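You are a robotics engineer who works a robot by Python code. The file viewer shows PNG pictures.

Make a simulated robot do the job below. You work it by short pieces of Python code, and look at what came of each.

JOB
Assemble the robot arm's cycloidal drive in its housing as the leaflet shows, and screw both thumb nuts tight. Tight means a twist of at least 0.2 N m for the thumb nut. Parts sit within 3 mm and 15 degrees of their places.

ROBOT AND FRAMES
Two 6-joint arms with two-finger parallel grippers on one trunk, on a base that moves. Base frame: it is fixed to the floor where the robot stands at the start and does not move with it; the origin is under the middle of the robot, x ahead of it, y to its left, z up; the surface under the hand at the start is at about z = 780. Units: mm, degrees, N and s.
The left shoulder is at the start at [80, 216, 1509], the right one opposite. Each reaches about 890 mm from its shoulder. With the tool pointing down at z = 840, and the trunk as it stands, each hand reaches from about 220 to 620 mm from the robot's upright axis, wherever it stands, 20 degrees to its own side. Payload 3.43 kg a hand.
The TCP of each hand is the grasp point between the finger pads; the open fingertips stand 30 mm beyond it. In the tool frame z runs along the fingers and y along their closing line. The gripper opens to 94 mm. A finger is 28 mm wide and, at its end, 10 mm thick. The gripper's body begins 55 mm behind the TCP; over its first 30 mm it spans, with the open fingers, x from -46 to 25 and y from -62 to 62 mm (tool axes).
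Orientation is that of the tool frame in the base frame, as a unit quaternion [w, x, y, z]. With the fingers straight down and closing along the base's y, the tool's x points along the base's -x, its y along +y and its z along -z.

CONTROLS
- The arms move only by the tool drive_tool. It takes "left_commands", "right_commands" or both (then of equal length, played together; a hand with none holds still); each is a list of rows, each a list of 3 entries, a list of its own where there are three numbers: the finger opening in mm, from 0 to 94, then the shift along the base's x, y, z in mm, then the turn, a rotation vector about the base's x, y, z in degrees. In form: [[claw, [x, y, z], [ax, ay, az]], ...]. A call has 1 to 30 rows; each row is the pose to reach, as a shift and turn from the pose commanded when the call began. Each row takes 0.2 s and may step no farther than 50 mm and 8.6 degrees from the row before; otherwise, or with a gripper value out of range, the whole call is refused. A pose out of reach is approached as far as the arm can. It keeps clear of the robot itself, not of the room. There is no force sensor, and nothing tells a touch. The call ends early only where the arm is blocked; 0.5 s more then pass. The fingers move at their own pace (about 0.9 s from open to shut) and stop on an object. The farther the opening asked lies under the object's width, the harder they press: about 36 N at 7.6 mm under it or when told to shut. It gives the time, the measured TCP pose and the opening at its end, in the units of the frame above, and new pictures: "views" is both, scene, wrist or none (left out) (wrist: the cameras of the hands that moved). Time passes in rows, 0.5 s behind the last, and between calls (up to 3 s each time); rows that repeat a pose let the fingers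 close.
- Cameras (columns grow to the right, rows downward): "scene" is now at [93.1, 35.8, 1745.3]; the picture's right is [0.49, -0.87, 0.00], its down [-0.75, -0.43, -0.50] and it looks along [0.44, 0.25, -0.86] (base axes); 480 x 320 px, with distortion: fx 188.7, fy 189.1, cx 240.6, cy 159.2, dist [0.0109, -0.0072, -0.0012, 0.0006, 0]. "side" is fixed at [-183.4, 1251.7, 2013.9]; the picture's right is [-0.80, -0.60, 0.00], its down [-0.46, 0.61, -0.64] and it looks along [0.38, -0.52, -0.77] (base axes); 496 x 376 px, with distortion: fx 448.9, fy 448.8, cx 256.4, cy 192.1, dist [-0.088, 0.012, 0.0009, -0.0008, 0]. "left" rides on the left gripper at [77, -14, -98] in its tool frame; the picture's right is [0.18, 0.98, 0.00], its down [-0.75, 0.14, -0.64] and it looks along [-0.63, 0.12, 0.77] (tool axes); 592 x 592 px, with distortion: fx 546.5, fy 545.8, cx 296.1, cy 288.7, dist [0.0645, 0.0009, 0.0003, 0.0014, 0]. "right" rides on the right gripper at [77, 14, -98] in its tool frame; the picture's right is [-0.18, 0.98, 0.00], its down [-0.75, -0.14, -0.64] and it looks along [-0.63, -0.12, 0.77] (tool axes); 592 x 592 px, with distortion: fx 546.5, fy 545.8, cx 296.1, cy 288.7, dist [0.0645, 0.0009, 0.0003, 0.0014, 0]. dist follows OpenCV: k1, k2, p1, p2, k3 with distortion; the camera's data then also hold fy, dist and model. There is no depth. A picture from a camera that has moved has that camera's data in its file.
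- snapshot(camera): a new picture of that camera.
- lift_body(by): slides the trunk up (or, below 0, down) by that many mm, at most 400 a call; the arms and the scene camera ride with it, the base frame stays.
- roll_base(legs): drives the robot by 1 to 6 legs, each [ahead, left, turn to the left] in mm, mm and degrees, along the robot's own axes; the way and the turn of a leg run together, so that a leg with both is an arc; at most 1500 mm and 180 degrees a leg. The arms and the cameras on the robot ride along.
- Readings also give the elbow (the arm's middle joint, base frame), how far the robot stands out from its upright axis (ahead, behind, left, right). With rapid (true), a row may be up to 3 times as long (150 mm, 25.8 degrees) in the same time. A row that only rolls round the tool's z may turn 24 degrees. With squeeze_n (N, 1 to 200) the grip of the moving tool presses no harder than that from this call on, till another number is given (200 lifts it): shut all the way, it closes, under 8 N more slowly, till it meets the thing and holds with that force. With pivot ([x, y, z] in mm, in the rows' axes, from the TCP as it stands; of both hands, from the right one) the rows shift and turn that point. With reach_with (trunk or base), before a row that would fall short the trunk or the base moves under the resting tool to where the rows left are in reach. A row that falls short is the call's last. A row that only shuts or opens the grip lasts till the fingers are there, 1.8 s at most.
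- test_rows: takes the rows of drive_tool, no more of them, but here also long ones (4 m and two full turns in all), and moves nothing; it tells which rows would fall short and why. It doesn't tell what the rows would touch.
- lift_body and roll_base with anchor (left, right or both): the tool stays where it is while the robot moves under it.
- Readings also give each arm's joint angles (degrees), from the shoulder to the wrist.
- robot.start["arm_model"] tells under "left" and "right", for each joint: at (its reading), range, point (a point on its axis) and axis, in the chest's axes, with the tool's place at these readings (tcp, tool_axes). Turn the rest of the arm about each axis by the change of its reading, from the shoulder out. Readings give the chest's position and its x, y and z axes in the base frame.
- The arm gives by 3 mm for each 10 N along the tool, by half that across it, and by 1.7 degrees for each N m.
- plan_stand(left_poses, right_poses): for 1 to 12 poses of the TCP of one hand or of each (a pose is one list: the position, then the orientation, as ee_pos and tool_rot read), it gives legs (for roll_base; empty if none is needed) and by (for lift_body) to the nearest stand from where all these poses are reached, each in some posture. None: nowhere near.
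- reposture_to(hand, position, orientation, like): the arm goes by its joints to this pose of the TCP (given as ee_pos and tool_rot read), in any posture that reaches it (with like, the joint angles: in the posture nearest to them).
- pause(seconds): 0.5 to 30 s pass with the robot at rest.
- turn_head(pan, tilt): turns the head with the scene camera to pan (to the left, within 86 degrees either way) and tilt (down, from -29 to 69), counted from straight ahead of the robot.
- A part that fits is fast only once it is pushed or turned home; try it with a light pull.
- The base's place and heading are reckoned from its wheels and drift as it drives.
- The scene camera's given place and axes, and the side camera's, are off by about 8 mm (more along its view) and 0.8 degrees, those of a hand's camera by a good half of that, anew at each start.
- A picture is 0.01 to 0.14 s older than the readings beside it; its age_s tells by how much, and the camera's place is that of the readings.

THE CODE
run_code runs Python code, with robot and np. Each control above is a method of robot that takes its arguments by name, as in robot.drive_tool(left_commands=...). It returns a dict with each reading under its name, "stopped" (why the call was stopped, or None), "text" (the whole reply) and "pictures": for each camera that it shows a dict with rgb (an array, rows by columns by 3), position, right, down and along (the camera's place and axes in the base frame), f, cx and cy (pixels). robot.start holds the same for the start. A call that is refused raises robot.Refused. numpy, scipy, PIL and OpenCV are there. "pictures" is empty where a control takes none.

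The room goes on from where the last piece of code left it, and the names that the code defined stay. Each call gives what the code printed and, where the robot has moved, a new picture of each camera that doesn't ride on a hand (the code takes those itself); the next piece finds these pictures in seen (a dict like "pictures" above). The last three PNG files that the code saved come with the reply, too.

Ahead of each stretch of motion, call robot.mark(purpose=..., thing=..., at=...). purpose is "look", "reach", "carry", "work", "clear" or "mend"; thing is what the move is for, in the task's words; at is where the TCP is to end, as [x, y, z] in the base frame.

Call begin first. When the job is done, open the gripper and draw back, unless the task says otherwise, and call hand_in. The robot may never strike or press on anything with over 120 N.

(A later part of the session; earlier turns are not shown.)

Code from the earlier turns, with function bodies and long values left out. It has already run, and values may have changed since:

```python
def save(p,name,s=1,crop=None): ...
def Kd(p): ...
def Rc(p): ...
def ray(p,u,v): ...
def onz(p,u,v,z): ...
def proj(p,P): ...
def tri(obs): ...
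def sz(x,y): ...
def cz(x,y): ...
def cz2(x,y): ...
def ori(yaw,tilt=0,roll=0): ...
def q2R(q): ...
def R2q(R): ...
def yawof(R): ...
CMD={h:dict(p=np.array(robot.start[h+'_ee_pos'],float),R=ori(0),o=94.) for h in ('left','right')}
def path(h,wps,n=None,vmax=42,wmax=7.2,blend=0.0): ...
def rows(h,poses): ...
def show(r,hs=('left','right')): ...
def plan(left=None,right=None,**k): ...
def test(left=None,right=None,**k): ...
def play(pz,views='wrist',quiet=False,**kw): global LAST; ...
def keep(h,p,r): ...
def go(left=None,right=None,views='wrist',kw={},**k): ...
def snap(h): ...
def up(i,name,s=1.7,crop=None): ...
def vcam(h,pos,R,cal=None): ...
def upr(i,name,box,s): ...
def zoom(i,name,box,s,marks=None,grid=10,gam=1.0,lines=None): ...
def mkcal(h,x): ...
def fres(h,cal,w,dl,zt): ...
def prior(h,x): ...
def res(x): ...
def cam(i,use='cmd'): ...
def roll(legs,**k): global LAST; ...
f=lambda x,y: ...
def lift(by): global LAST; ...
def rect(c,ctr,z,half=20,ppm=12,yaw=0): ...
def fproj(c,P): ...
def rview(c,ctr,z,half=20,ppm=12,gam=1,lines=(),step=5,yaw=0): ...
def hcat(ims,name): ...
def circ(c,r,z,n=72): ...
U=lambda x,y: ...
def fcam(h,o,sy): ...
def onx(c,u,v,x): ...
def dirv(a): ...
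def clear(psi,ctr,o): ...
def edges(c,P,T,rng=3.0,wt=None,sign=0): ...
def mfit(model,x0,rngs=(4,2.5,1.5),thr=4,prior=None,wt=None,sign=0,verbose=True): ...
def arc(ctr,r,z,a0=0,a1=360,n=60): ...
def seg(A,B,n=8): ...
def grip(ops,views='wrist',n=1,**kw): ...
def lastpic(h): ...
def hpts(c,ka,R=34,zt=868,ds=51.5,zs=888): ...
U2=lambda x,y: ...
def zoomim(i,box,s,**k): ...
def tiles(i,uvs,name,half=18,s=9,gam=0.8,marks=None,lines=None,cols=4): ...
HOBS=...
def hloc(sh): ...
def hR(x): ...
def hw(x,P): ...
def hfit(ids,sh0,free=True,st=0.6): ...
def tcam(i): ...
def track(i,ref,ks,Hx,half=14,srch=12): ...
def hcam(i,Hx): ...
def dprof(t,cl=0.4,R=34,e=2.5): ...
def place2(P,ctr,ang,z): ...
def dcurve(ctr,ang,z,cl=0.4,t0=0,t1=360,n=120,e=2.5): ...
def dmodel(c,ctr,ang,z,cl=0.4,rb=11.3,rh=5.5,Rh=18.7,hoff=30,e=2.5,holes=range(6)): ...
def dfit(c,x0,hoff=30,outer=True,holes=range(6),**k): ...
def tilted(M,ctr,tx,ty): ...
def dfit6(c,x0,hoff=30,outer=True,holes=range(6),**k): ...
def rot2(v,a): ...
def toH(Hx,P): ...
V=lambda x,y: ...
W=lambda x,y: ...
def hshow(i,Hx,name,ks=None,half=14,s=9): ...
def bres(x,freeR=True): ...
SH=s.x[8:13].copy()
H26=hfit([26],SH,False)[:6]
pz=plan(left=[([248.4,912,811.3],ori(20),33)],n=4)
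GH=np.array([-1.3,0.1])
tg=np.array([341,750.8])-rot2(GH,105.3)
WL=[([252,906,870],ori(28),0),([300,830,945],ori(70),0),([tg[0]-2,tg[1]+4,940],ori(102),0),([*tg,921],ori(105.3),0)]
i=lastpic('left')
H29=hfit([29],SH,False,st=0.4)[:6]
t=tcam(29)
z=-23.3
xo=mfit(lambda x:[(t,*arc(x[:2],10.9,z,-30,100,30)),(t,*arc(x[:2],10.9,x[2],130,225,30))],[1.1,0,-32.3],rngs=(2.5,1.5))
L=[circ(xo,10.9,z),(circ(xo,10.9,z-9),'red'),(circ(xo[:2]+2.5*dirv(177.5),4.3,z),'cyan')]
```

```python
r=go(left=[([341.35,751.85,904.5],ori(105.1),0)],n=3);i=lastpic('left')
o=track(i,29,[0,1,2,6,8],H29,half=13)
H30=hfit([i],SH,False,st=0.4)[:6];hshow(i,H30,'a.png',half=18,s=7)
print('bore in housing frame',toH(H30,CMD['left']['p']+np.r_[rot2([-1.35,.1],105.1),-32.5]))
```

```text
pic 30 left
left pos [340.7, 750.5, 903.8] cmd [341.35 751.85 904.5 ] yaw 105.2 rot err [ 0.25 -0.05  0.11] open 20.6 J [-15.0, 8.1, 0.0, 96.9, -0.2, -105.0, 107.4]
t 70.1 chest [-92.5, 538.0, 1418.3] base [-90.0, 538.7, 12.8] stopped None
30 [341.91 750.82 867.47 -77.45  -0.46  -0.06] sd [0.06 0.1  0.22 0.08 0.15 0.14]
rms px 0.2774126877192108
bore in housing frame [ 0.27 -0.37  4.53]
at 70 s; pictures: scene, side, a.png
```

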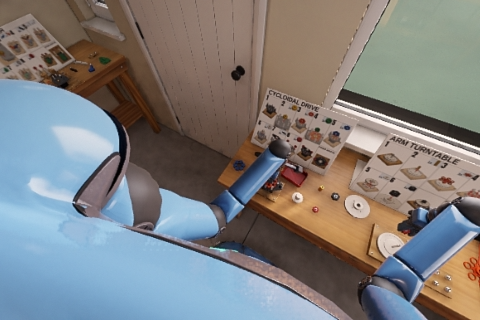

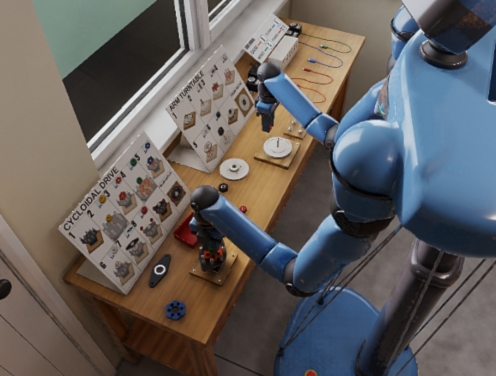

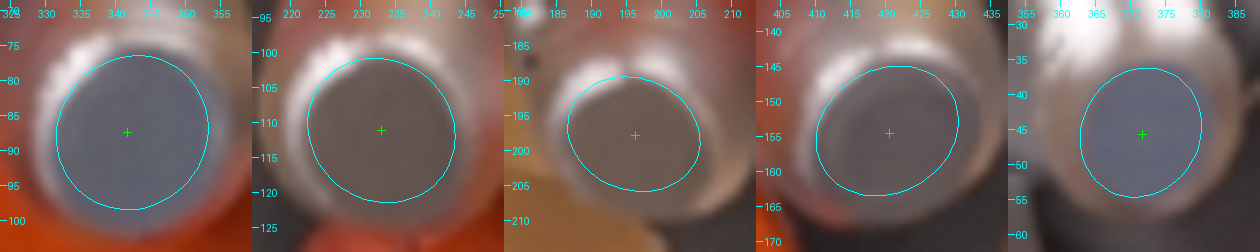

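```python
r=go(left=[([341.6,752.1,902],ori(105.1),0),([341.6,752.1,893],ori(105.1),0)],n=4);i=lastpic('left')
o=track(i,30,[0,1,2,6,8],H30,half=13)
H31=hfit([i],SH,False,st=0.4)[:6]
print('bore in housing frame',toH(H31,CMD['left']['p']+np.r_[rot2([-1.35,.1],105.1),-32.5]))
hcat([zoomim(k,(250,140,380,300),5,gam=0.6) for k in (30,i)],'a.png')
```

```text
pic 31 left
left pos [341.4, 752.3, 893.4] cmd [341.6 752.1 893. ] yaw 105.2 rot err [0.32 0.04 0.11] open 20.6 J [-15.1, 8.0, 0.0, 94.9, -0.3, -103.1, 107.4]
t 71.1 chest [-93.1, 538.3, 1418.3] base [-90.1, 538.7, 12.8] stopped None
31 [342.15 750.35 867.18 -77.53  -0.68  -0.25] sd [0.06 0.1  0.2  0.08 0.14 0.13]
rms px 0.4387809253427101
bore in housing frame [-0.55 -0.21 -6.68]
at 71 s; pictures: scene, side, a.png
```

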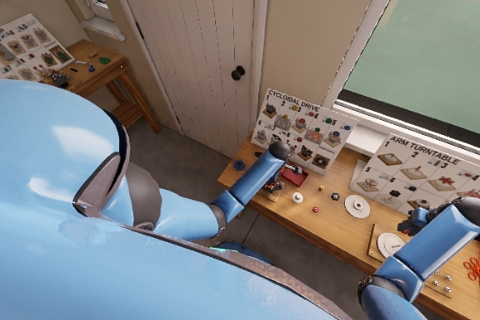

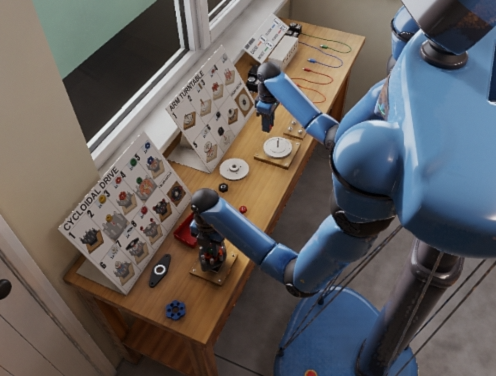

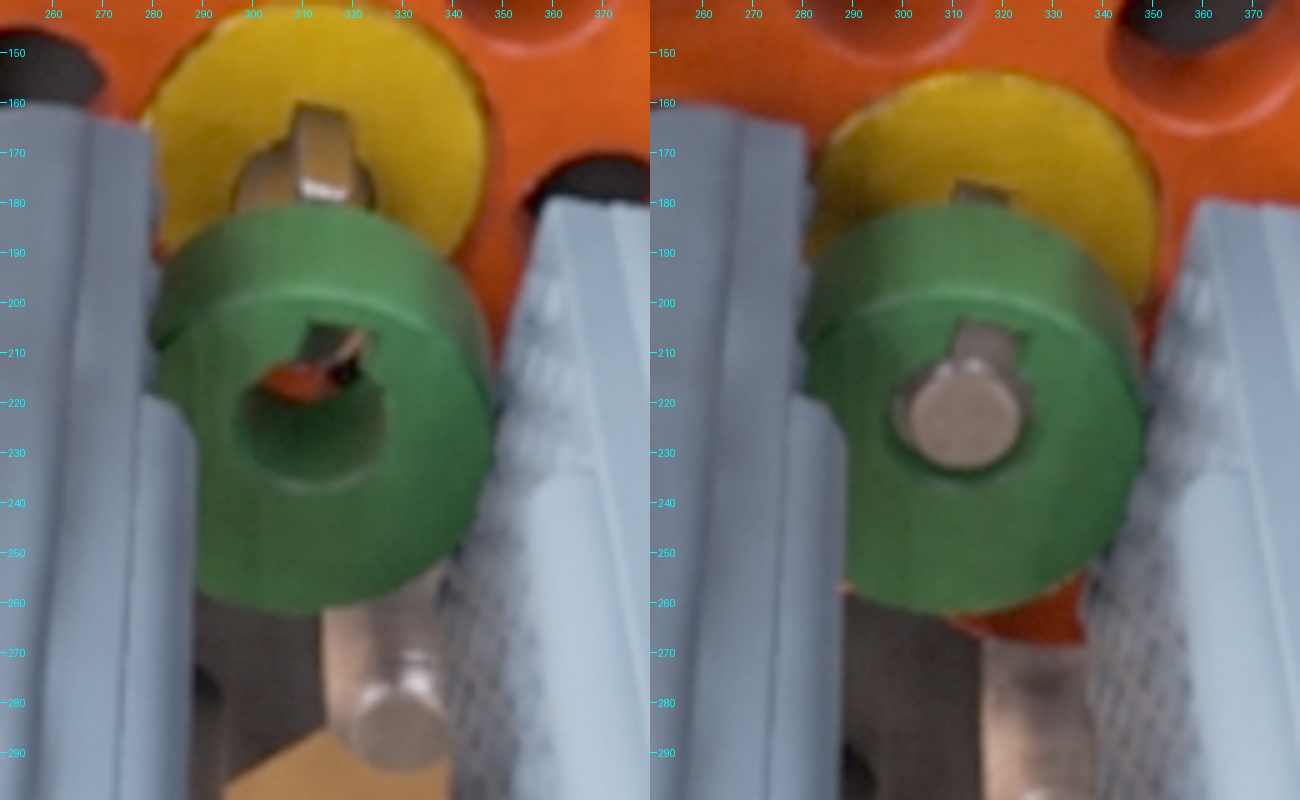

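```python
p=np.array([341.7,752.0,885.8]);R=ori(105.1)
pz=plan(left=[(p,R,0)],n=3);pz['left']+=[(p,R,0.)]
r=play(pz);i=lastpic('left')
o=track(i,31,[0,1,2,6,8],H31,half=13)
H32=hfit([i],SH,False,st=0.4)[:6]
print('bore in housing frame',toH(H32,CMD['left']['p']+np.r_[rot2([-1.35,.1],105.1),-32.5]))
up(i,'l.png',3,(130,30,500,390))
```

```text
pic 32 left
left pos [342.0, 751.8, 887.6] cmd [341.7 752.  885.8] yaw 105.4 rot err [0.55 0.15 0.27] open 20.6 J [-15.1, 8.0, 0.0, 93.9, -0.4, -102.0, 107.4]
t 72.0 chest [-92.9, 537.8, 1416.9] base [-90.0, 538.7, 12.8] stopped None
32 [342.29 750.3  865.79 -77.6   -0.75  -0.28] sd [0.06 0.09 0.18 0.07 0.13 0.12]
rms px 0.49034430752541747
bore in housing frame [ -0.61  -0.28 -12.48]
at 72 s; pictures: scene, side, l.png
```

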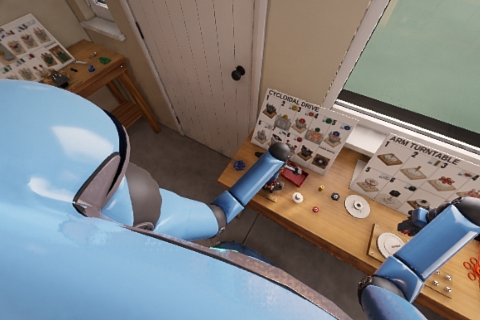

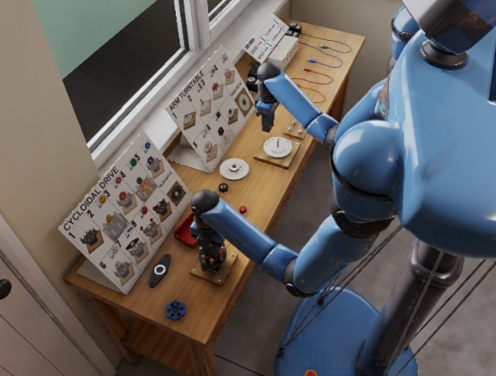

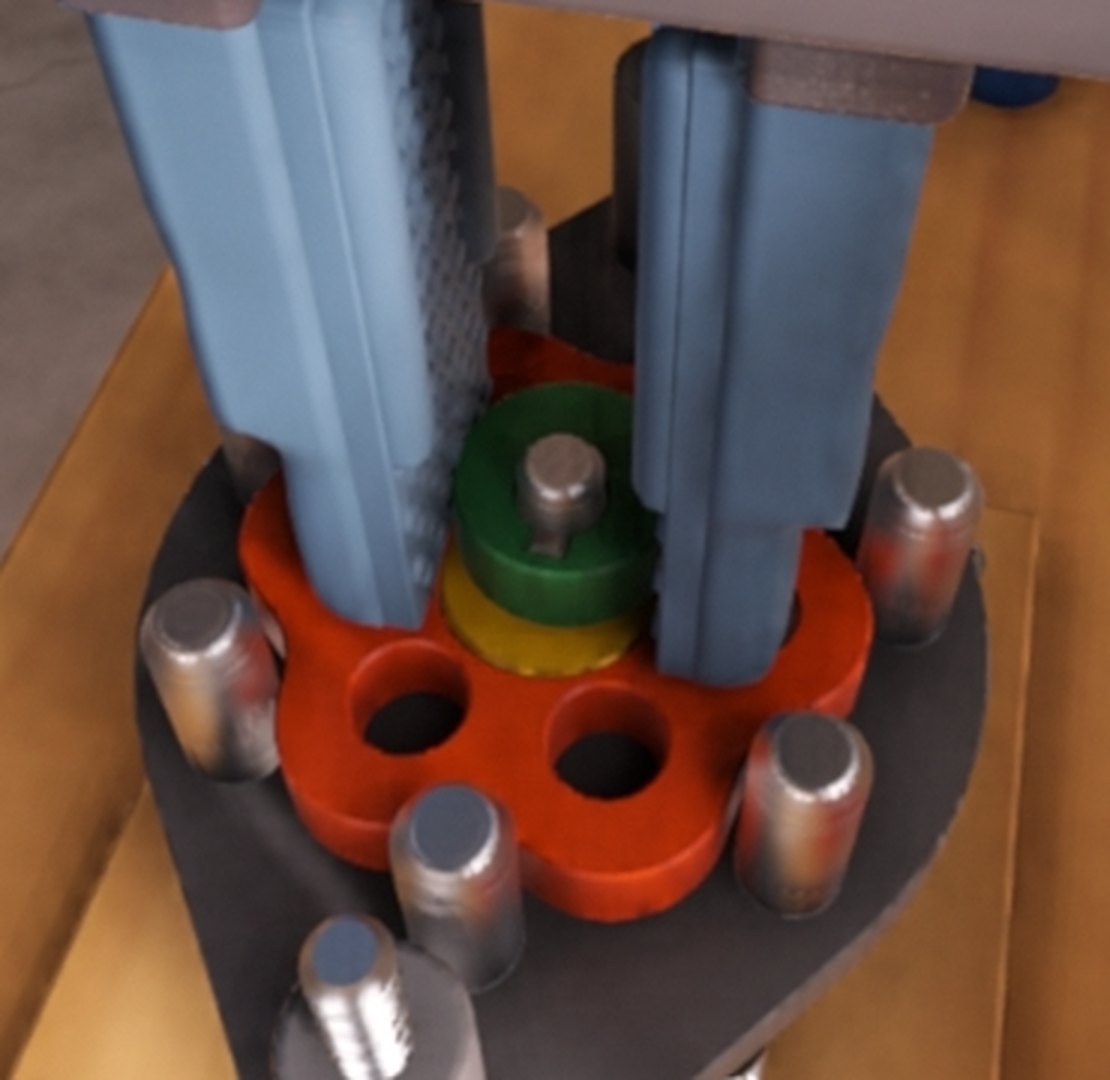

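```python
robot.mark(purpose='clear',thing='green cam',at=[341,752,935])
r=grip({'left':27.},views=None,quiet=True)
r=go(left=[([341.7,752,925],R,27)],n=2,views=None,kw=dict(quiet=True))
robot.mark(purpose='reach',thing='blue disc',at=[331,939,813])
WL=[([340,775,940],ori(102),50),([334,880,925],ori(84),68),([331,936,872],ori(75),68),([331,939,853],ori(74.4),68)]
r=go(left=WL);i=lastpic('left');up(i,'l.png',1.8)
c=cam(i);hcat([rview(c,(331,939),788,40,11,gam=0.7)],'a.png')
```

```text
pic 33 left
left pos [332.0, 940.8, 853.4] cmd [331. 939. 853.] yaw 74.5 rot err [-0.11 -0.23  0.07] open 67.6 J [11.0, 11.9, 0.0, 82.7, 0.1, -94.4, 50.7]
t 76.4 chest [-92.6, 538.1, 1417.0] base [-90.0, 538.7, 12.8] stopped None
at 76 s; pictures: scene, side, l.png, a.png
```

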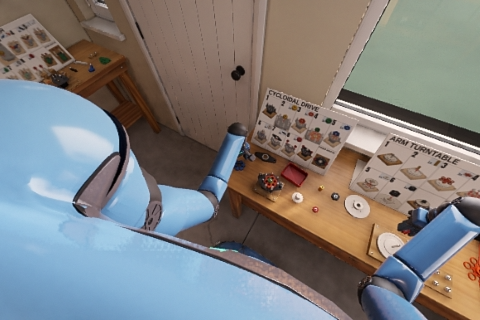

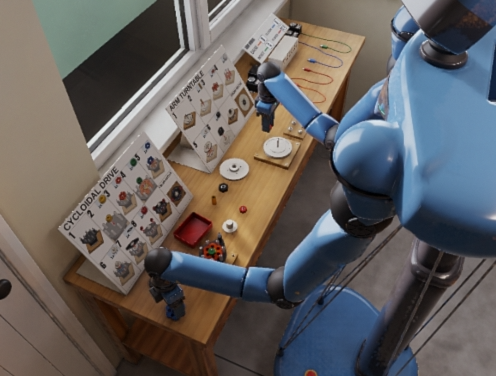

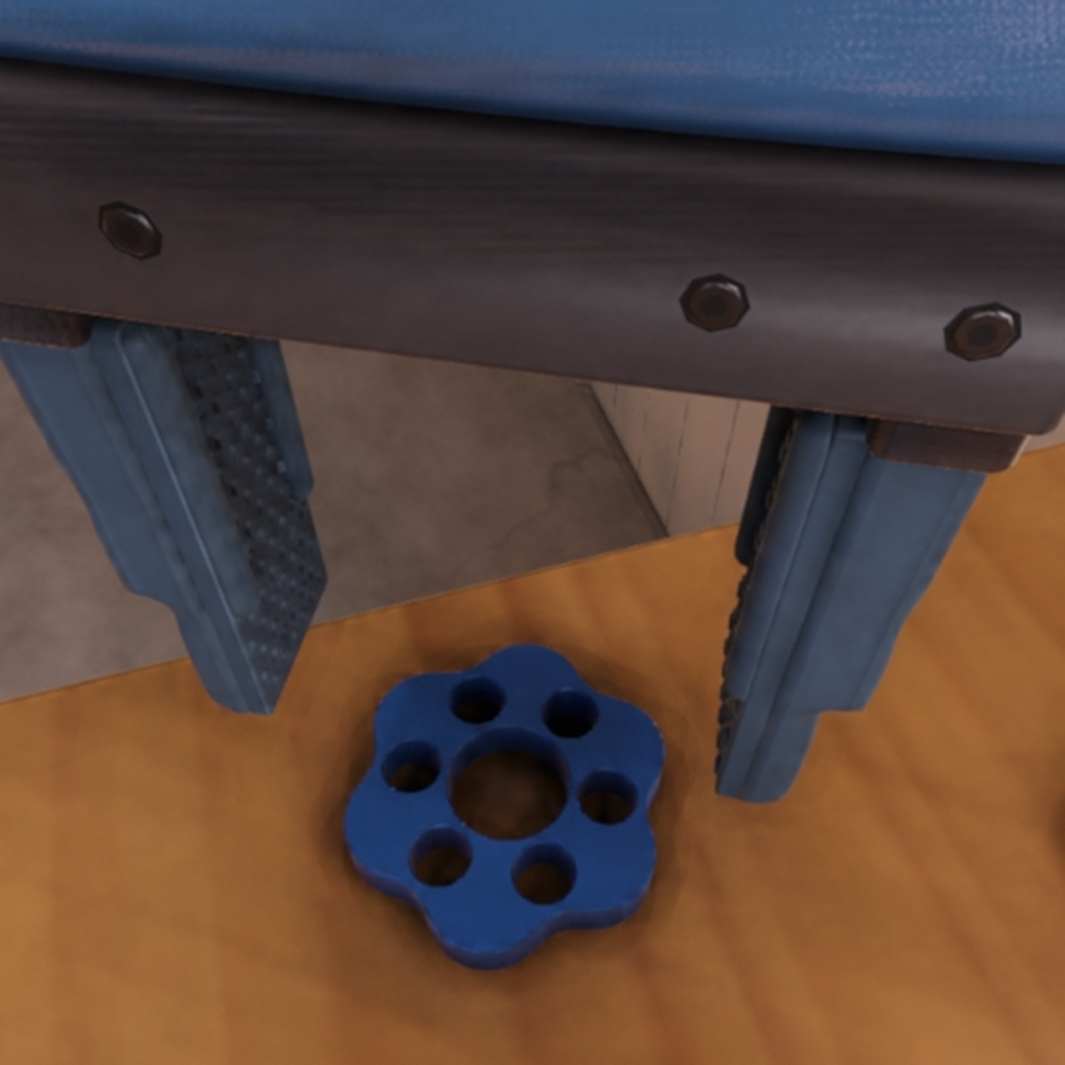

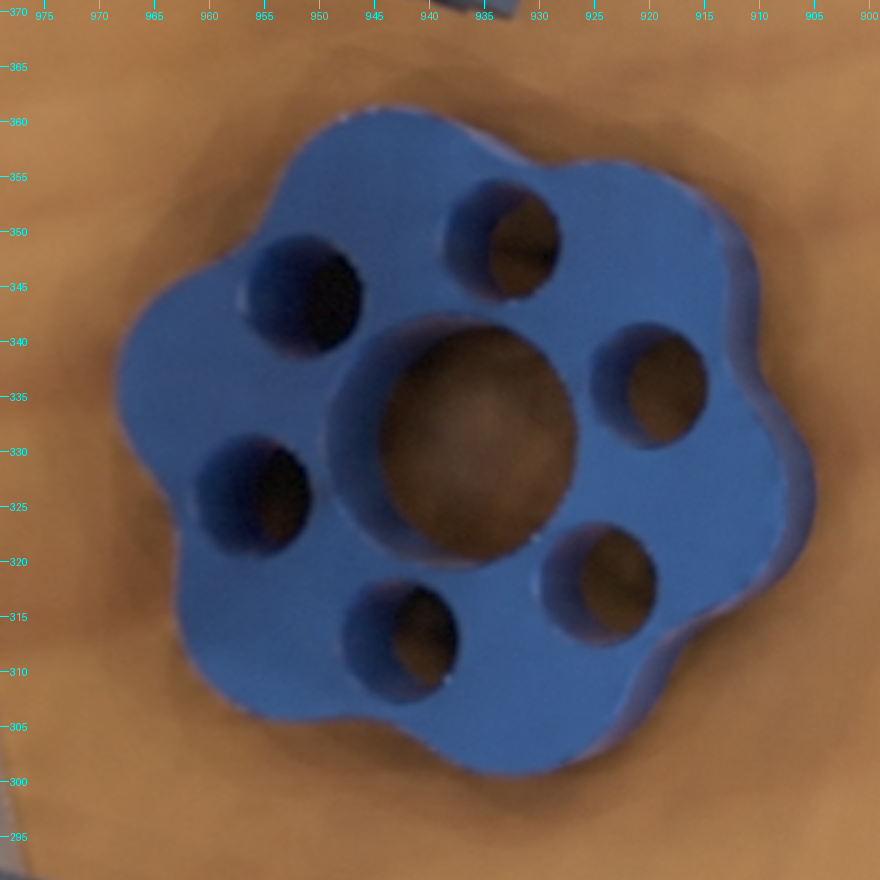

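```python
c=cam(33)
x=mfit(lambda x:dmodel(c,x[:2],x[2],x[3],0.55,11.45,5.5,18.5,x[4]),[331,938,45,788,0],rngs=(2.5,1.5,1.2))
pz=plan(left=[([x[0],x[1],813.4],ori(x[2]+30),66)],n=4)
pz['left']+=[pz['left'][-1],(pz['left'][-1][0],pz['left'][-1][1],0.)]
assert abs(x[3]-788)<2 and abs(x[4])<2
r=play(pz);i=lastpic('left')
t=tcam(i);hcat([rview(t,(0,0),-25.5,42,11,gam=0.7)],'a.png')
xd=dfit(t,[0,0,30,-25.5],hoff=0,rngs=(3,2,1.5),outer=False)
```

```text
fit [330.84 937.19  45.68 789.39   0.11] n 254 med 0.34
pic 34 left
left pos [330.3, 937.4, 812.3] cmd [330.84 937.19 813.4 ] yaw 75.9 rot err [-0.09 -0.07  0.19] open 55.3 J [10.7, 12.3, 0.0, 74.9, 0.1, -87.2, 52.4]
t 78.3 chest [-92.7, 538.3, 1417.0] base [-90.0, 538.7, 12.8] stopped None
fit [  1.68   0.29  30.15 -25.69] n 104 med 0.39
at 78 s; pictures: scene, side, a.png
```

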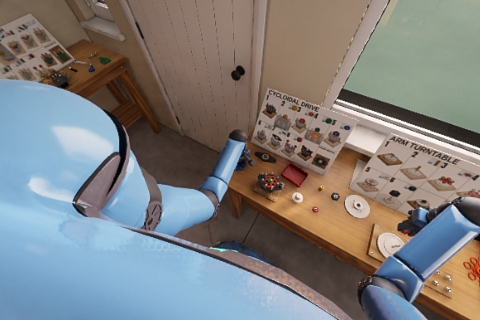

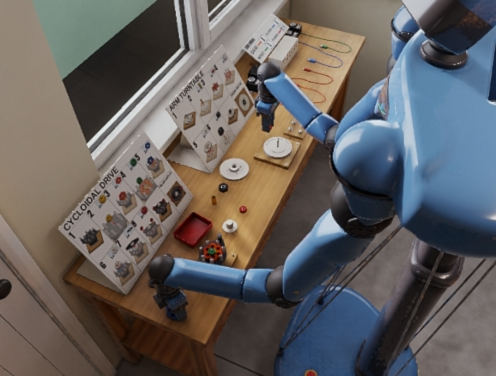

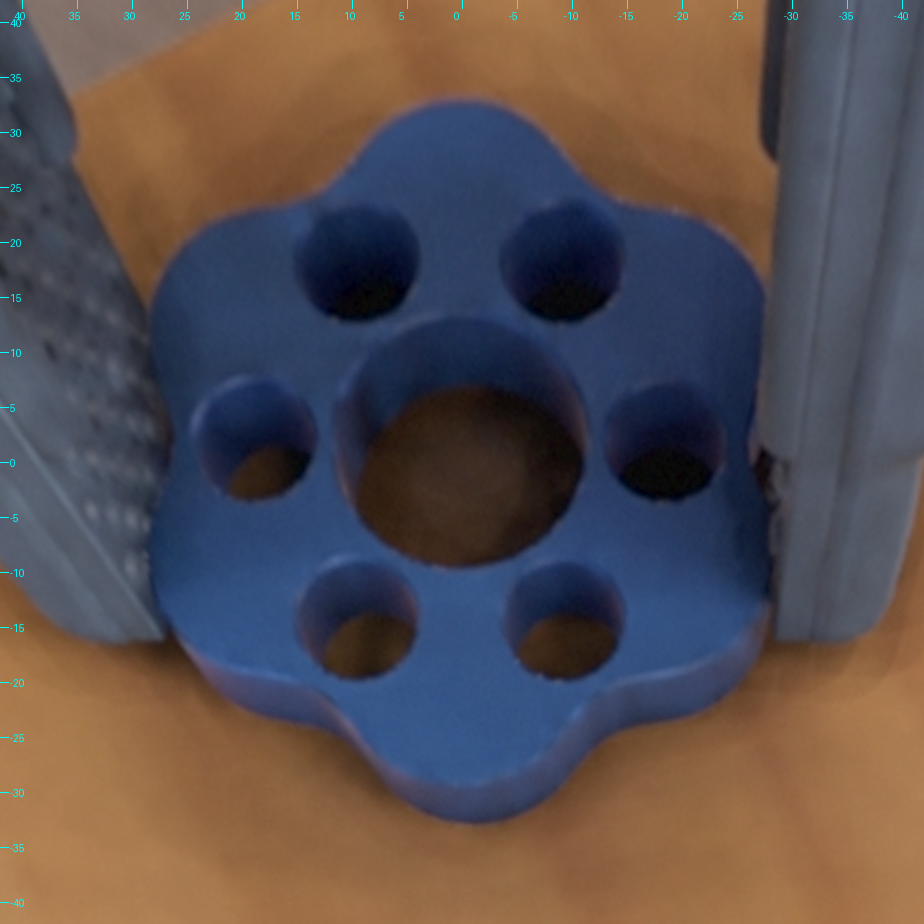

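```python
def dsil(c,ctr,ang,z,cl=0.55,th=9):
    out=[];o=c['position'][:2]
    for zz,sg in ((z,1),(z-th,-1)):
        P,T=dcurve(ctr,ang,zz,cl,n=180);t=(T-P)[:,:2];n=np.c_[t[:,1],-t[:,0]];n/=np.linalg.norm(n,axis=1)[:,None]
        v=P[:,:2]-o;v/=np.linalg.norm(v,axis=1)[:,None];m=(sg*np.sum(n*v,1)>0.3)&(abs(P[:,1]-ctr[1])<24)
        out.append((c,P[m],T[m]))
    return out
for i in (21,34):
    t=tcam(i);mfit(lambda x:dsil(t,x[:2],x[2],x[3]),[1,0,30,-25.3],rngs=(3,2,1.5));dfit(t,[1,0,30,-25.5],hoff=30*(i==21),rngs=(3,2,1.5),outer=False)
DB=np.array([1.5,0.15]);tg=np.array([341.6,750.6])-2.5*dirv(-77.3)-rot2(DB,102.7)
WL=[([331,935,870],ori(78),0),([333,870,938],ori(89),0),([tg[0]-1,tg[1]+12,940],ori(101),0),([*tg,917],ori(102.7),0)]
test(left=WL)
robot.mark(purpose='carry',thing='blue disc',at=[*tg,899])
r=go(left=WL);i=lastpic('left');up(i,'l.png',2)
hshow(i,H29,'a.png',ks=list(range(10)),half=18,s=7)
```

```text
fit [  0.71  -0.06  30.02 -25.19] n 101 med 0.13
fit [  0.6   -0.25  30.05 -24.58] n 156 med 0.39
Traceback (most recent call last):
  File "code69", line 10, in <module>
    t=tcam(i);mfit(lambda x:dsil(t,x[:2],x[2],x[3]),[1,0,30,-25.3],rngs=(3,2,1.5));dfit(t,[1,0,30,-25.5],hoff=30*(i==21),rngs=(3,2,1.5),outer=False)
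              ~~~~^^^^^^^^^^^^^^^^^^^^^^^^^^^^^^^^^^^^^^^^^^^^^^^^^^^^^^^^^^^^^^^^
  File "code25", line 28, in mfit
    s=least_squares(rs,x,loss='soft_l1',f_scale=0.3);x=s.x
  File "code25", line 26, in rs
    o=[np.sum((fproj(c,P)-e)*n,1)[b>thr] for (c,P,T),(e,n,b) in zip(model(x),E)]
               ~~~~~~~~~~^~
ValueError: operands could not be broadcast together with shapes (52,2) (53,2)
at 78 s; pictures: none, as the robot has not moved
```

```python
def silfit(c,x0,cl=0.55,th=9,ymax=24,**k):
    P,T=dcurve(x0[:2],x0[2],x0[3],cl,n=180);t=(T-P)[:,:2];n=np.c_[t[:,1],-t[:,0]];n/=np.linalg.norm(n,axis=1)[:,None]
    v=P[:,:2]-c['position'][:2];v/=np.linalg.norm(v,axis=1)[:,None];d=np.sum(n*v,1);ok=abs(P[:,1]-x0[1])<ymax
    def m(x):
        o=[]
        for zz,sg in ((x[3],1),(x[3]-th,-1)):
            P,T=dcurve(x[:2],x[2],zz,cl,n=180);mm=(sg*d>0.3)&ok;o.append((c,P[mm],T[mm]))
        return o
    return mfit(m,x0,**k)
for i in (21,34): silfit(tcam(i),[1,0,30,-25.3],rngs=(3,2,1.5))
DB=np.array([1.5,0.15]);tg=np.array([341.6,750.6])-2.5*dirv(-77.3)-rot2(DB,102.7)
WL=[([331,935,870],ori(78),0),([333,870,938],ori(89),0),([tg[0]-1,tg[1]+12,940],ori(101),0),([*tg,917],ori(102.7),0)]
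test(left=WL)
robot.mark(purpose='carry',thing='blue disc',at=[*tg,899])
r=go(left=WL);i=lastpic('left');up(i,'l.png',2)
hshow(i,H29,'a.png',ks=list(range(10)),half=18,s=7)
```

```text
fit [  0.71  -0.06  30.02 -25.19] n 101 med 0.13
fit [  0.95  -0.04  29.9  -24.35] n 100 med 0.13
8 rows: every row is in reach
pic 35 left
left pos [341.2, 750.6, 917.0] cmd [341.53 751.61 917.  ] yaw 102.7 rot err [-0.14 -0.18 -0.04] open 55.3 J [-15.1, 8.2, 0.0, 98.9, 0.0, -106.9, 105.0]
t 80.4 chest [-92.4, 538.9, 1417.0] base [-90.0, 538.7, 12.8] stopped None
at 80 s; pictures: scene, side, l.png, a.png
```

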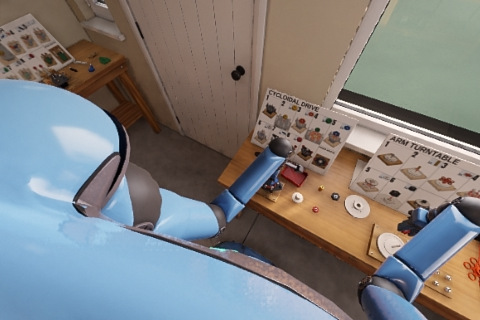

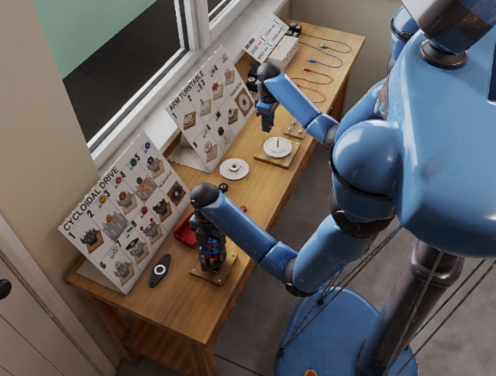

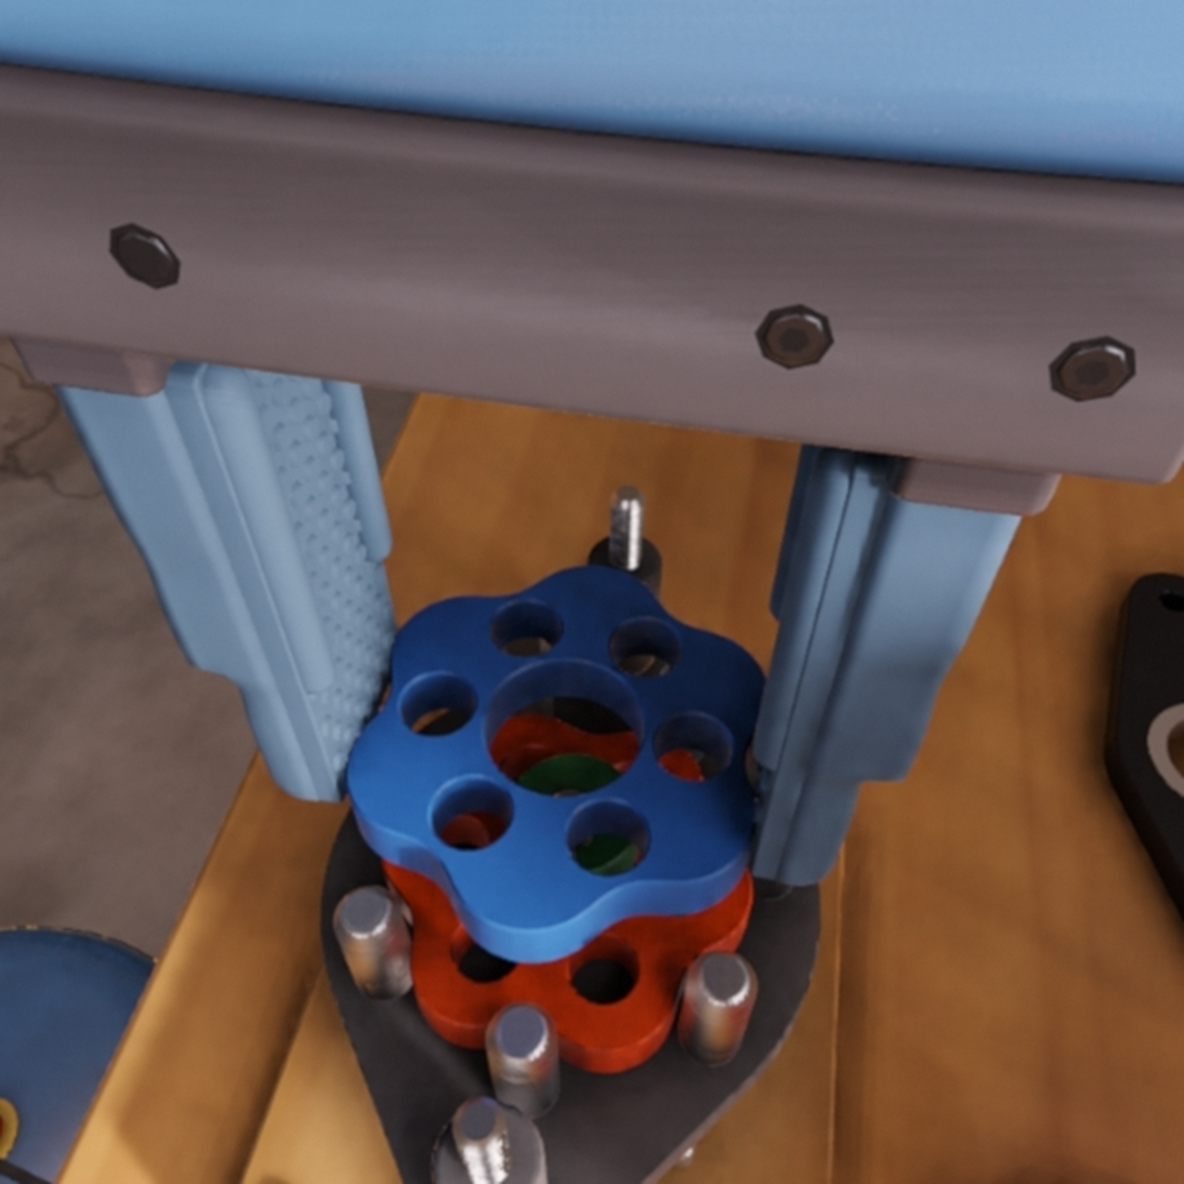

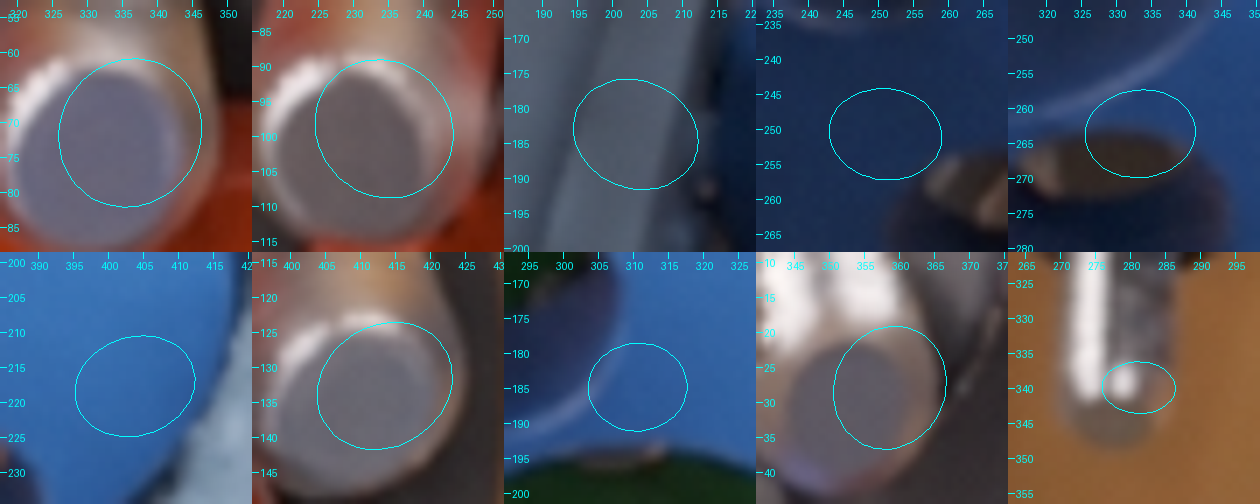

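```python
HOBS[35]={0:(331,74.5),1:(229.3,101.8),6:(408.7,135.6),8:(352.5,30.5),9:(277.2,344.3)}
H35=hfit([35],SH,False,st=0.4)[:6]
silfit(tcam(35),[1,0,30,-24.5],rngs=(2,1.5))
DB=np.array([1.1,0.0]);tg=H35[:2]-2.5*dirv(H35[3])-rot2(DB,102.7);print(tg)
r=go(left=[([*tg,H35[2]+35],ori(H35[3]+180),0)],n=3);i=lastpic('left')
o=track(i,35,[0,1,6,8,9],H35,half=13)
H36=hfit([i],SH,False,st=0.4)[:6];hshow(i,H36,'a.png',half=18,s=7)
print('disc in housing frame',toH(H36,CMD['left']['p']+np.r_[rot2(DB,102.7),-33.6]))
```

```text
35 [342.71 751.5  869.66 -77.26   0.16   0.05] sd [0.07 0.11 0.24 0.06 0.16 0.15]
rms px 0.16420235342423523
fit [  0.73  -0.1   29.91 -24.14] n 99 med 0.12
[342.4  752.86]
pic 36 left
left pos [341.7, 752.6, 905.4] cmd [342.4  752.86 904.66] yaw 102.7 rot err [ 0.18 -0.14 -0.08] open 55.3 J [-15.0, 8.1, 0.0, 96.8, -0.1, -104.9, 104.8]
t 81.3 chest [-92.5, 538.4, 1417.0] base [-90.0, 538.7, 12.8] stopped None
36 [342.8  751.51 868.98 -77.2    0.1   -0.11] sd [0.07 0.11 0.21 0.06 0.15 0.14]
rms px 0.26969267327995006
disc in housing frame [-2.51 -0.09  2.07]
at 81 s; pictures: scene, side, a.png
```

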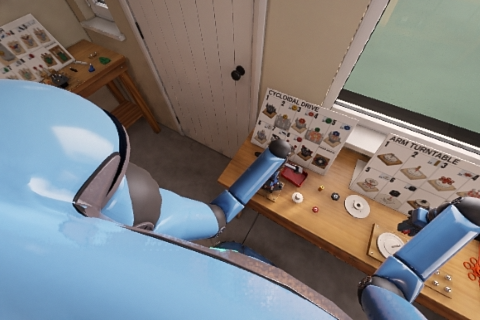

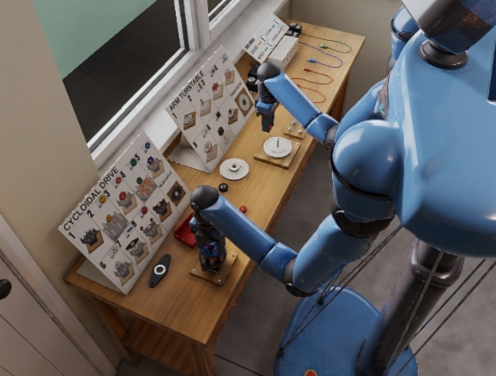

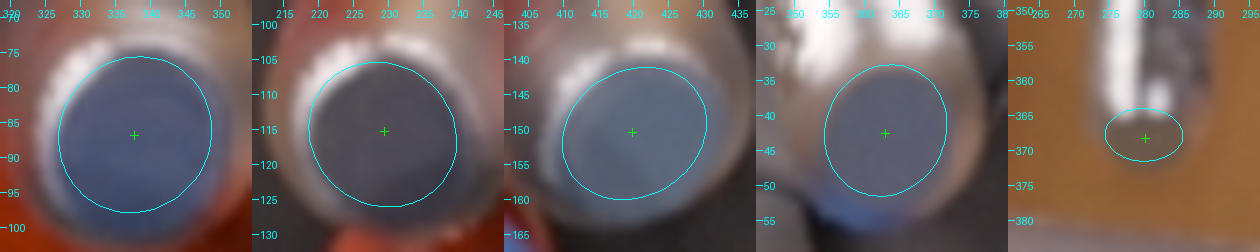

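```python
p=np.array([342.45,752.9,898.4]);R=ori(102.8)
r=go(left=[(p,R,0)],n=3);i=lastpic('left')
o=track(i,36,[0,1,6,8,9],H36,half=13)
H37=hfit([i],SH,False,st=0.4)[:6]
print('disc in housing frame',toH(H37,CMD['left']['p']+np.r_[rot2(DB,102.7),-33.6]))
silfit(tcam(i),[1,0,30,-24.5],rngs=(2,1.5))
up(i,'l.png',3,(130,30,500,390))
```

```text
pic 37 left
left pos [342.4, 753.2, 898.1] cmd [342.45 752.9  898.4 ] yaw 102.7 rot err [ 0.18 -0.14 -0.14] open 55.3 J [-14.9, 8.0, 0.0, 95.9, -0.1, -103.9, 104.7]
t 82.4 chest [-92.8, 538.2, 1417.0] base [-90.1, 538.6, 12.8] stopped None
37 [342.86 751.11 868.41 -77.21   0.12  -0.23] sd [0.07 0.1  0.2  0.06 0.14 0.14]
rms px 0.3082810993466109
disc in housing frame [-2.93 -0.02 -3.61]
fit [  0.73  -0.14  29.81 -24.08] n 95 med 0.14
at 82 s; pictures: scene, side, l.png
```

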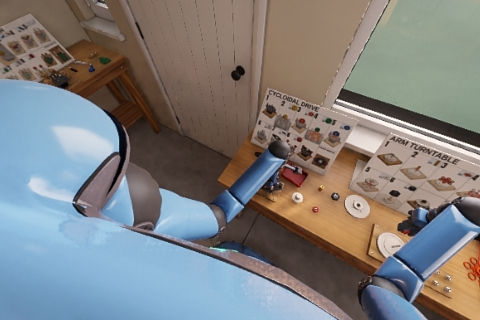

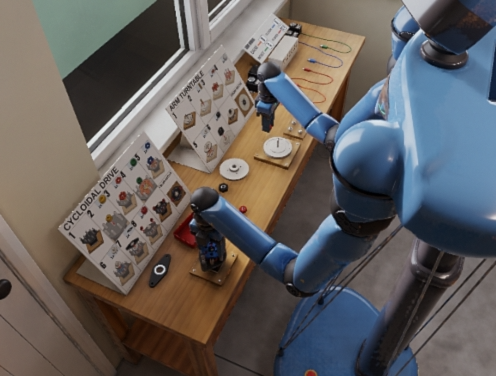

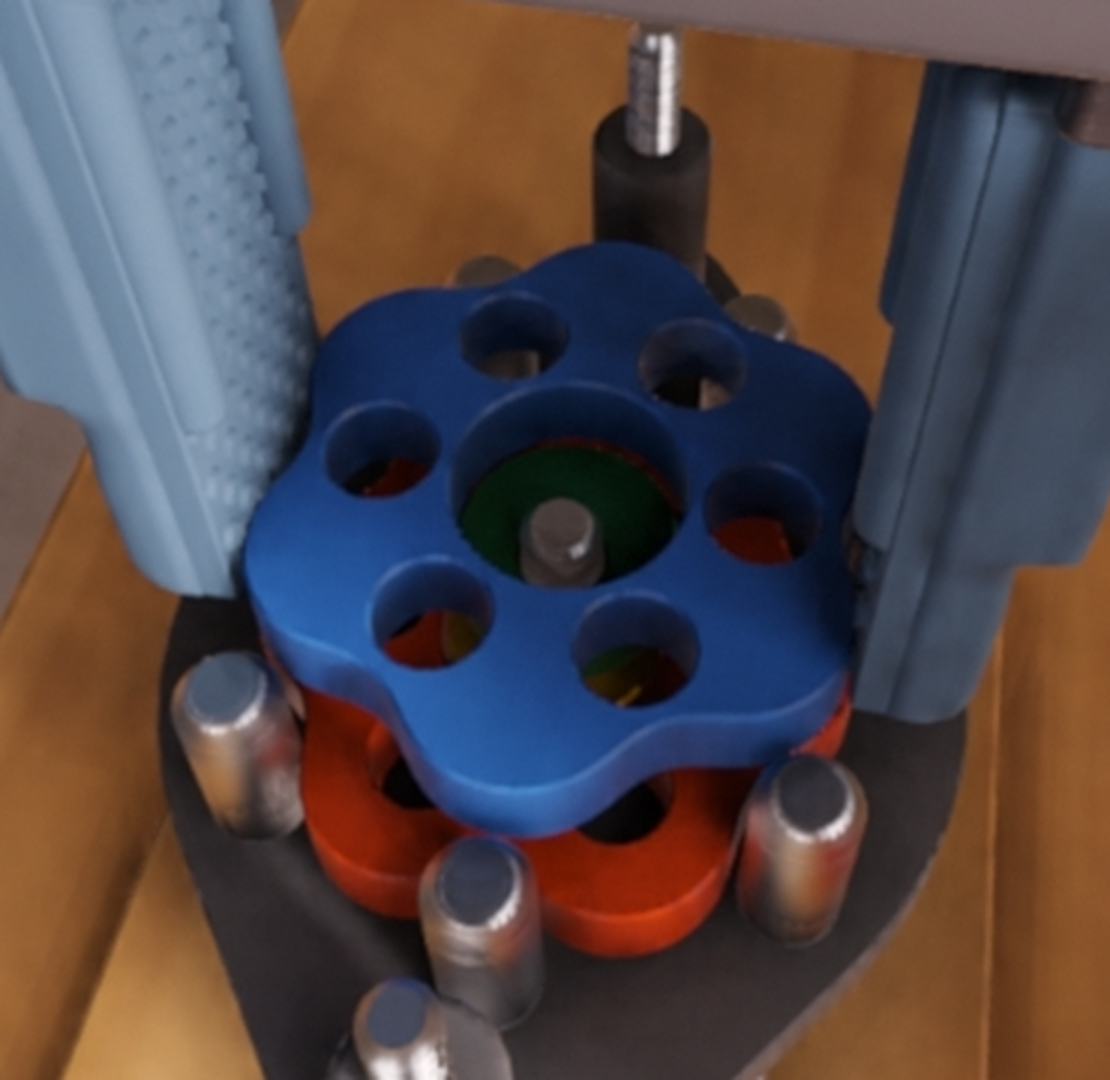

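```python
r=grip({'left':66.},n=2);i=lastpic('left')
up(i,'l.png',3,(130,30,500,390))
```

```text
pic 38 left
left pos [342.7, 753.3, 898.1] cmd [342.45 752.9  898.4 ] yaw 102.8 rot err [ 0.09 -0.07 -0.05] open 65.5 J [-14.9, 8.1, 0.0, 95.9, 0.0, -103.9, 104.7]
t 83.1 chest [-92.6, 538.4, 1417.0] base [-90.0, 538.7, 12.8] stopped None
at 83 s; pictures: scene, side, l.png
```

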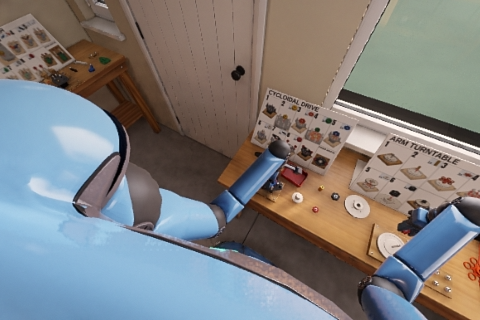

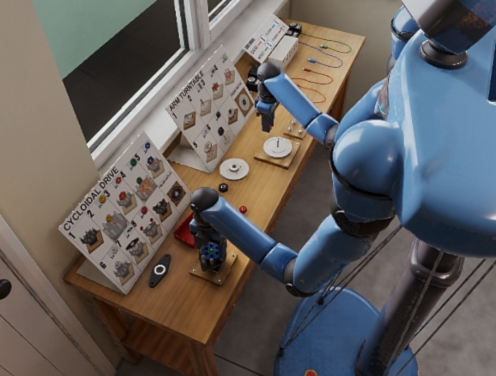

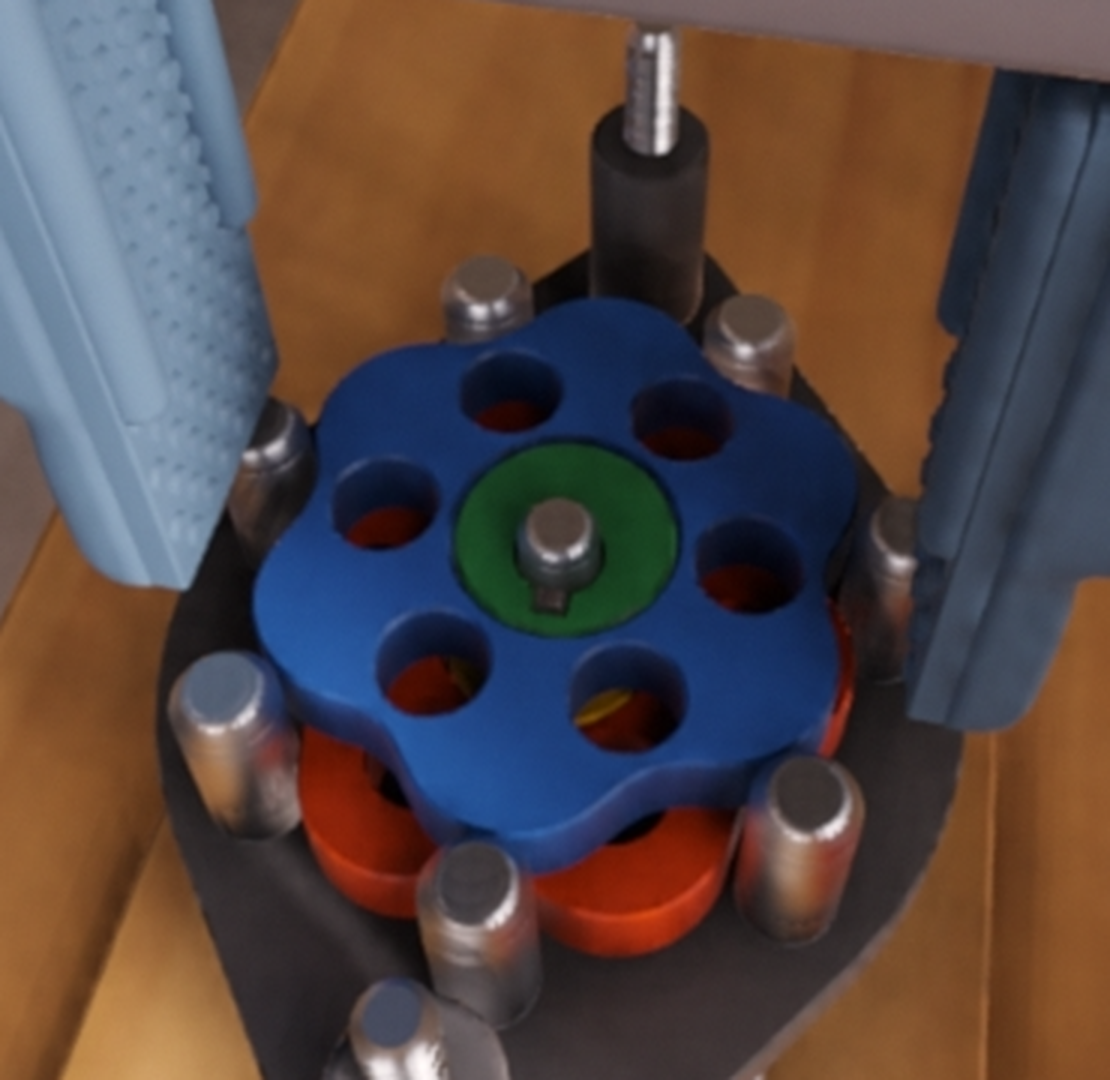

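```python
HOBS[38]={0:V(473,877),1:V(812,795),6:V(220,682),4:V(486,278),3:V(751,318),7:V(560,524),8:V(391,1014)}
H38=hfit([38],SH,False,st=0.4)[:6];hshow(38,H38,'b.png',half=18,s=7)
xb=dfit(hcam(38,H38),[-2.5,0,30,-4],hoff=0,rngs=(2.5,1.5),outer=False)
xo=dfit(hcam(26,H26),[2.5,0,0,-13],hoff=30,rngs=(2.5,1.5),outer=False)
hcat([zoomim(3,(0,20,130,160),4.5,gam=0.7),zoomim(0,(500,160,592,280),5,gam=1)],'a.png')
```

```text
38 [342.2  751.46 868.21 -77.33  -0.18   0.19] sd [0.06 0.1  0.21 0.06 0.13 0.13]
rms px 0.68029521659954
fit [-2.59  0.   30.36 -4.1 ] n 152 med 0.46
fit [  1.84  -0.35   0.53 -14.32] n 142 med 0.43
at 83 s; pictures: b.png, a.png
```

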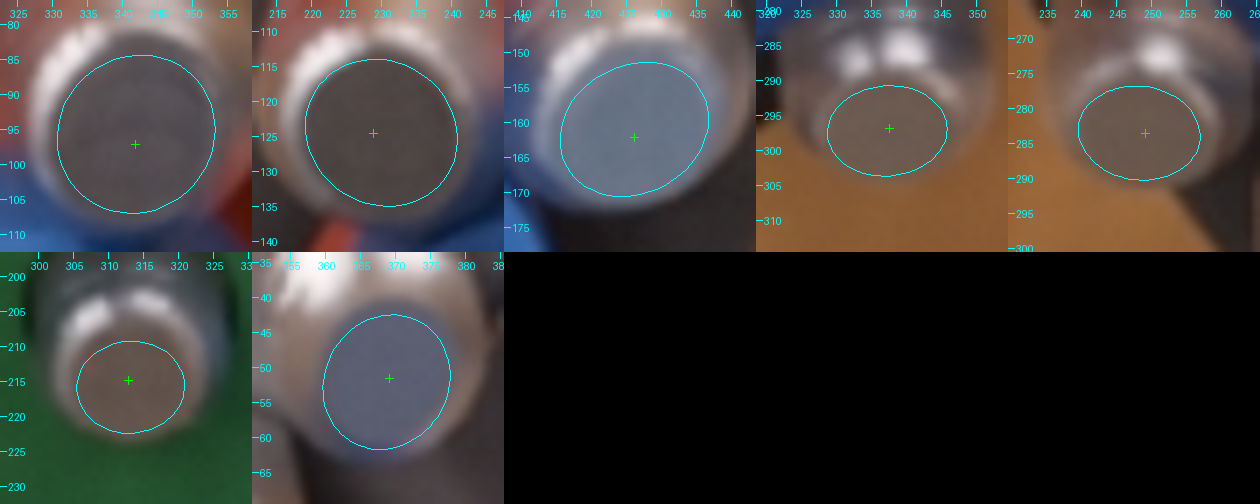

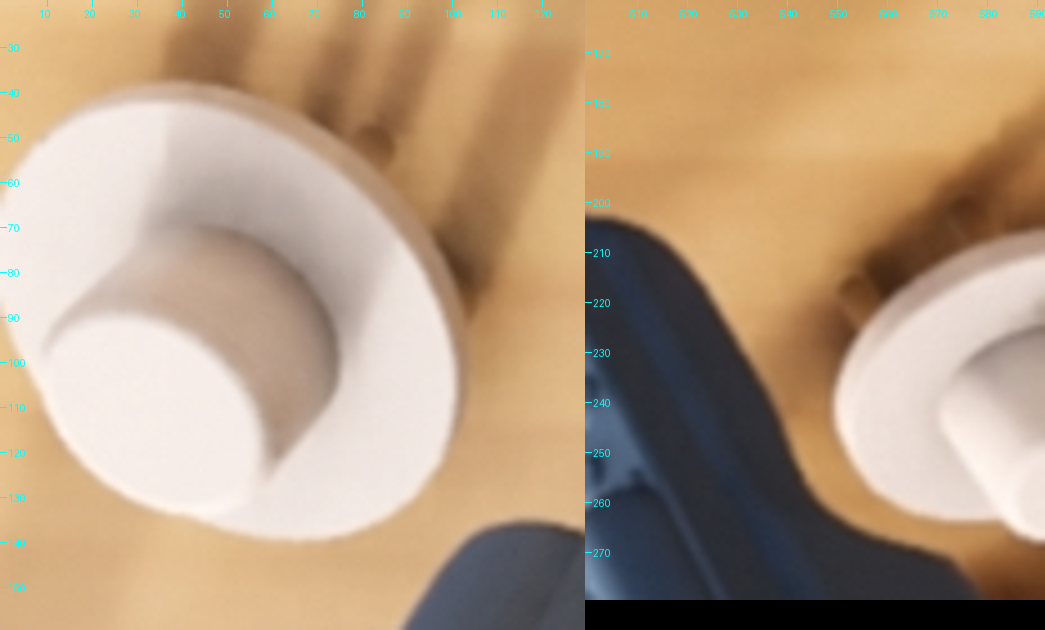

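```python
sh=np.array([-3,10.5,0])
print([onz(cam(3),34,112,z)+sh for z in (815,825,835)],'flange',[onz(cam(3),50,90,z)+sh for z in (797,802,807)],'pin',onz(cam(3),83,52,780)+sh)
robot.mark(purpose='clear',thing='blue disc',at=[342,753,930])
r=go(left=[([342.4,752.5,925],R,65)],n=2,views=None,kw=dict(quiet=True))
robot.mark(purpose='reach',thing='output hub',at=[387,618,836])
WL=[([350,725,942],ori(85),56),([375,650,925],ori(40),44),([387,618,882],ori(13),40)]
test(left=WL)
r=go(left=WL);i=lastpic('left');up(i,'l.png',2)
```

```text
[array([388.44, 612.09, 815.  ]), array([383.41, 615.94, 825.  ]), array([378.38, 619.8 , 835.  ])] flange [array([383.42, 614.07, 797.  ]), array([381.15, 615.84, 802.  ]), array([378.88, 617.61, 807.  ])] pin [366.5  626.05 780.  ]
14 rows: every row is in reach
pic 39 left
left pos [386.5, 618.0, 884.2] cmd [387. 618. 882.] yaw 13.2 rot err [-0.2  -0.25  0.21] open 40.2 J [-31.1, 18.8, 0.0, 78.3, 0.1, -96.6, 31.3]
t 87.7 chest [-92.4, 538.3, 1417.0] base [-90.0, 538.7, 12.8] stopped None
at 88 s; pictures: scene, side, l.png
```

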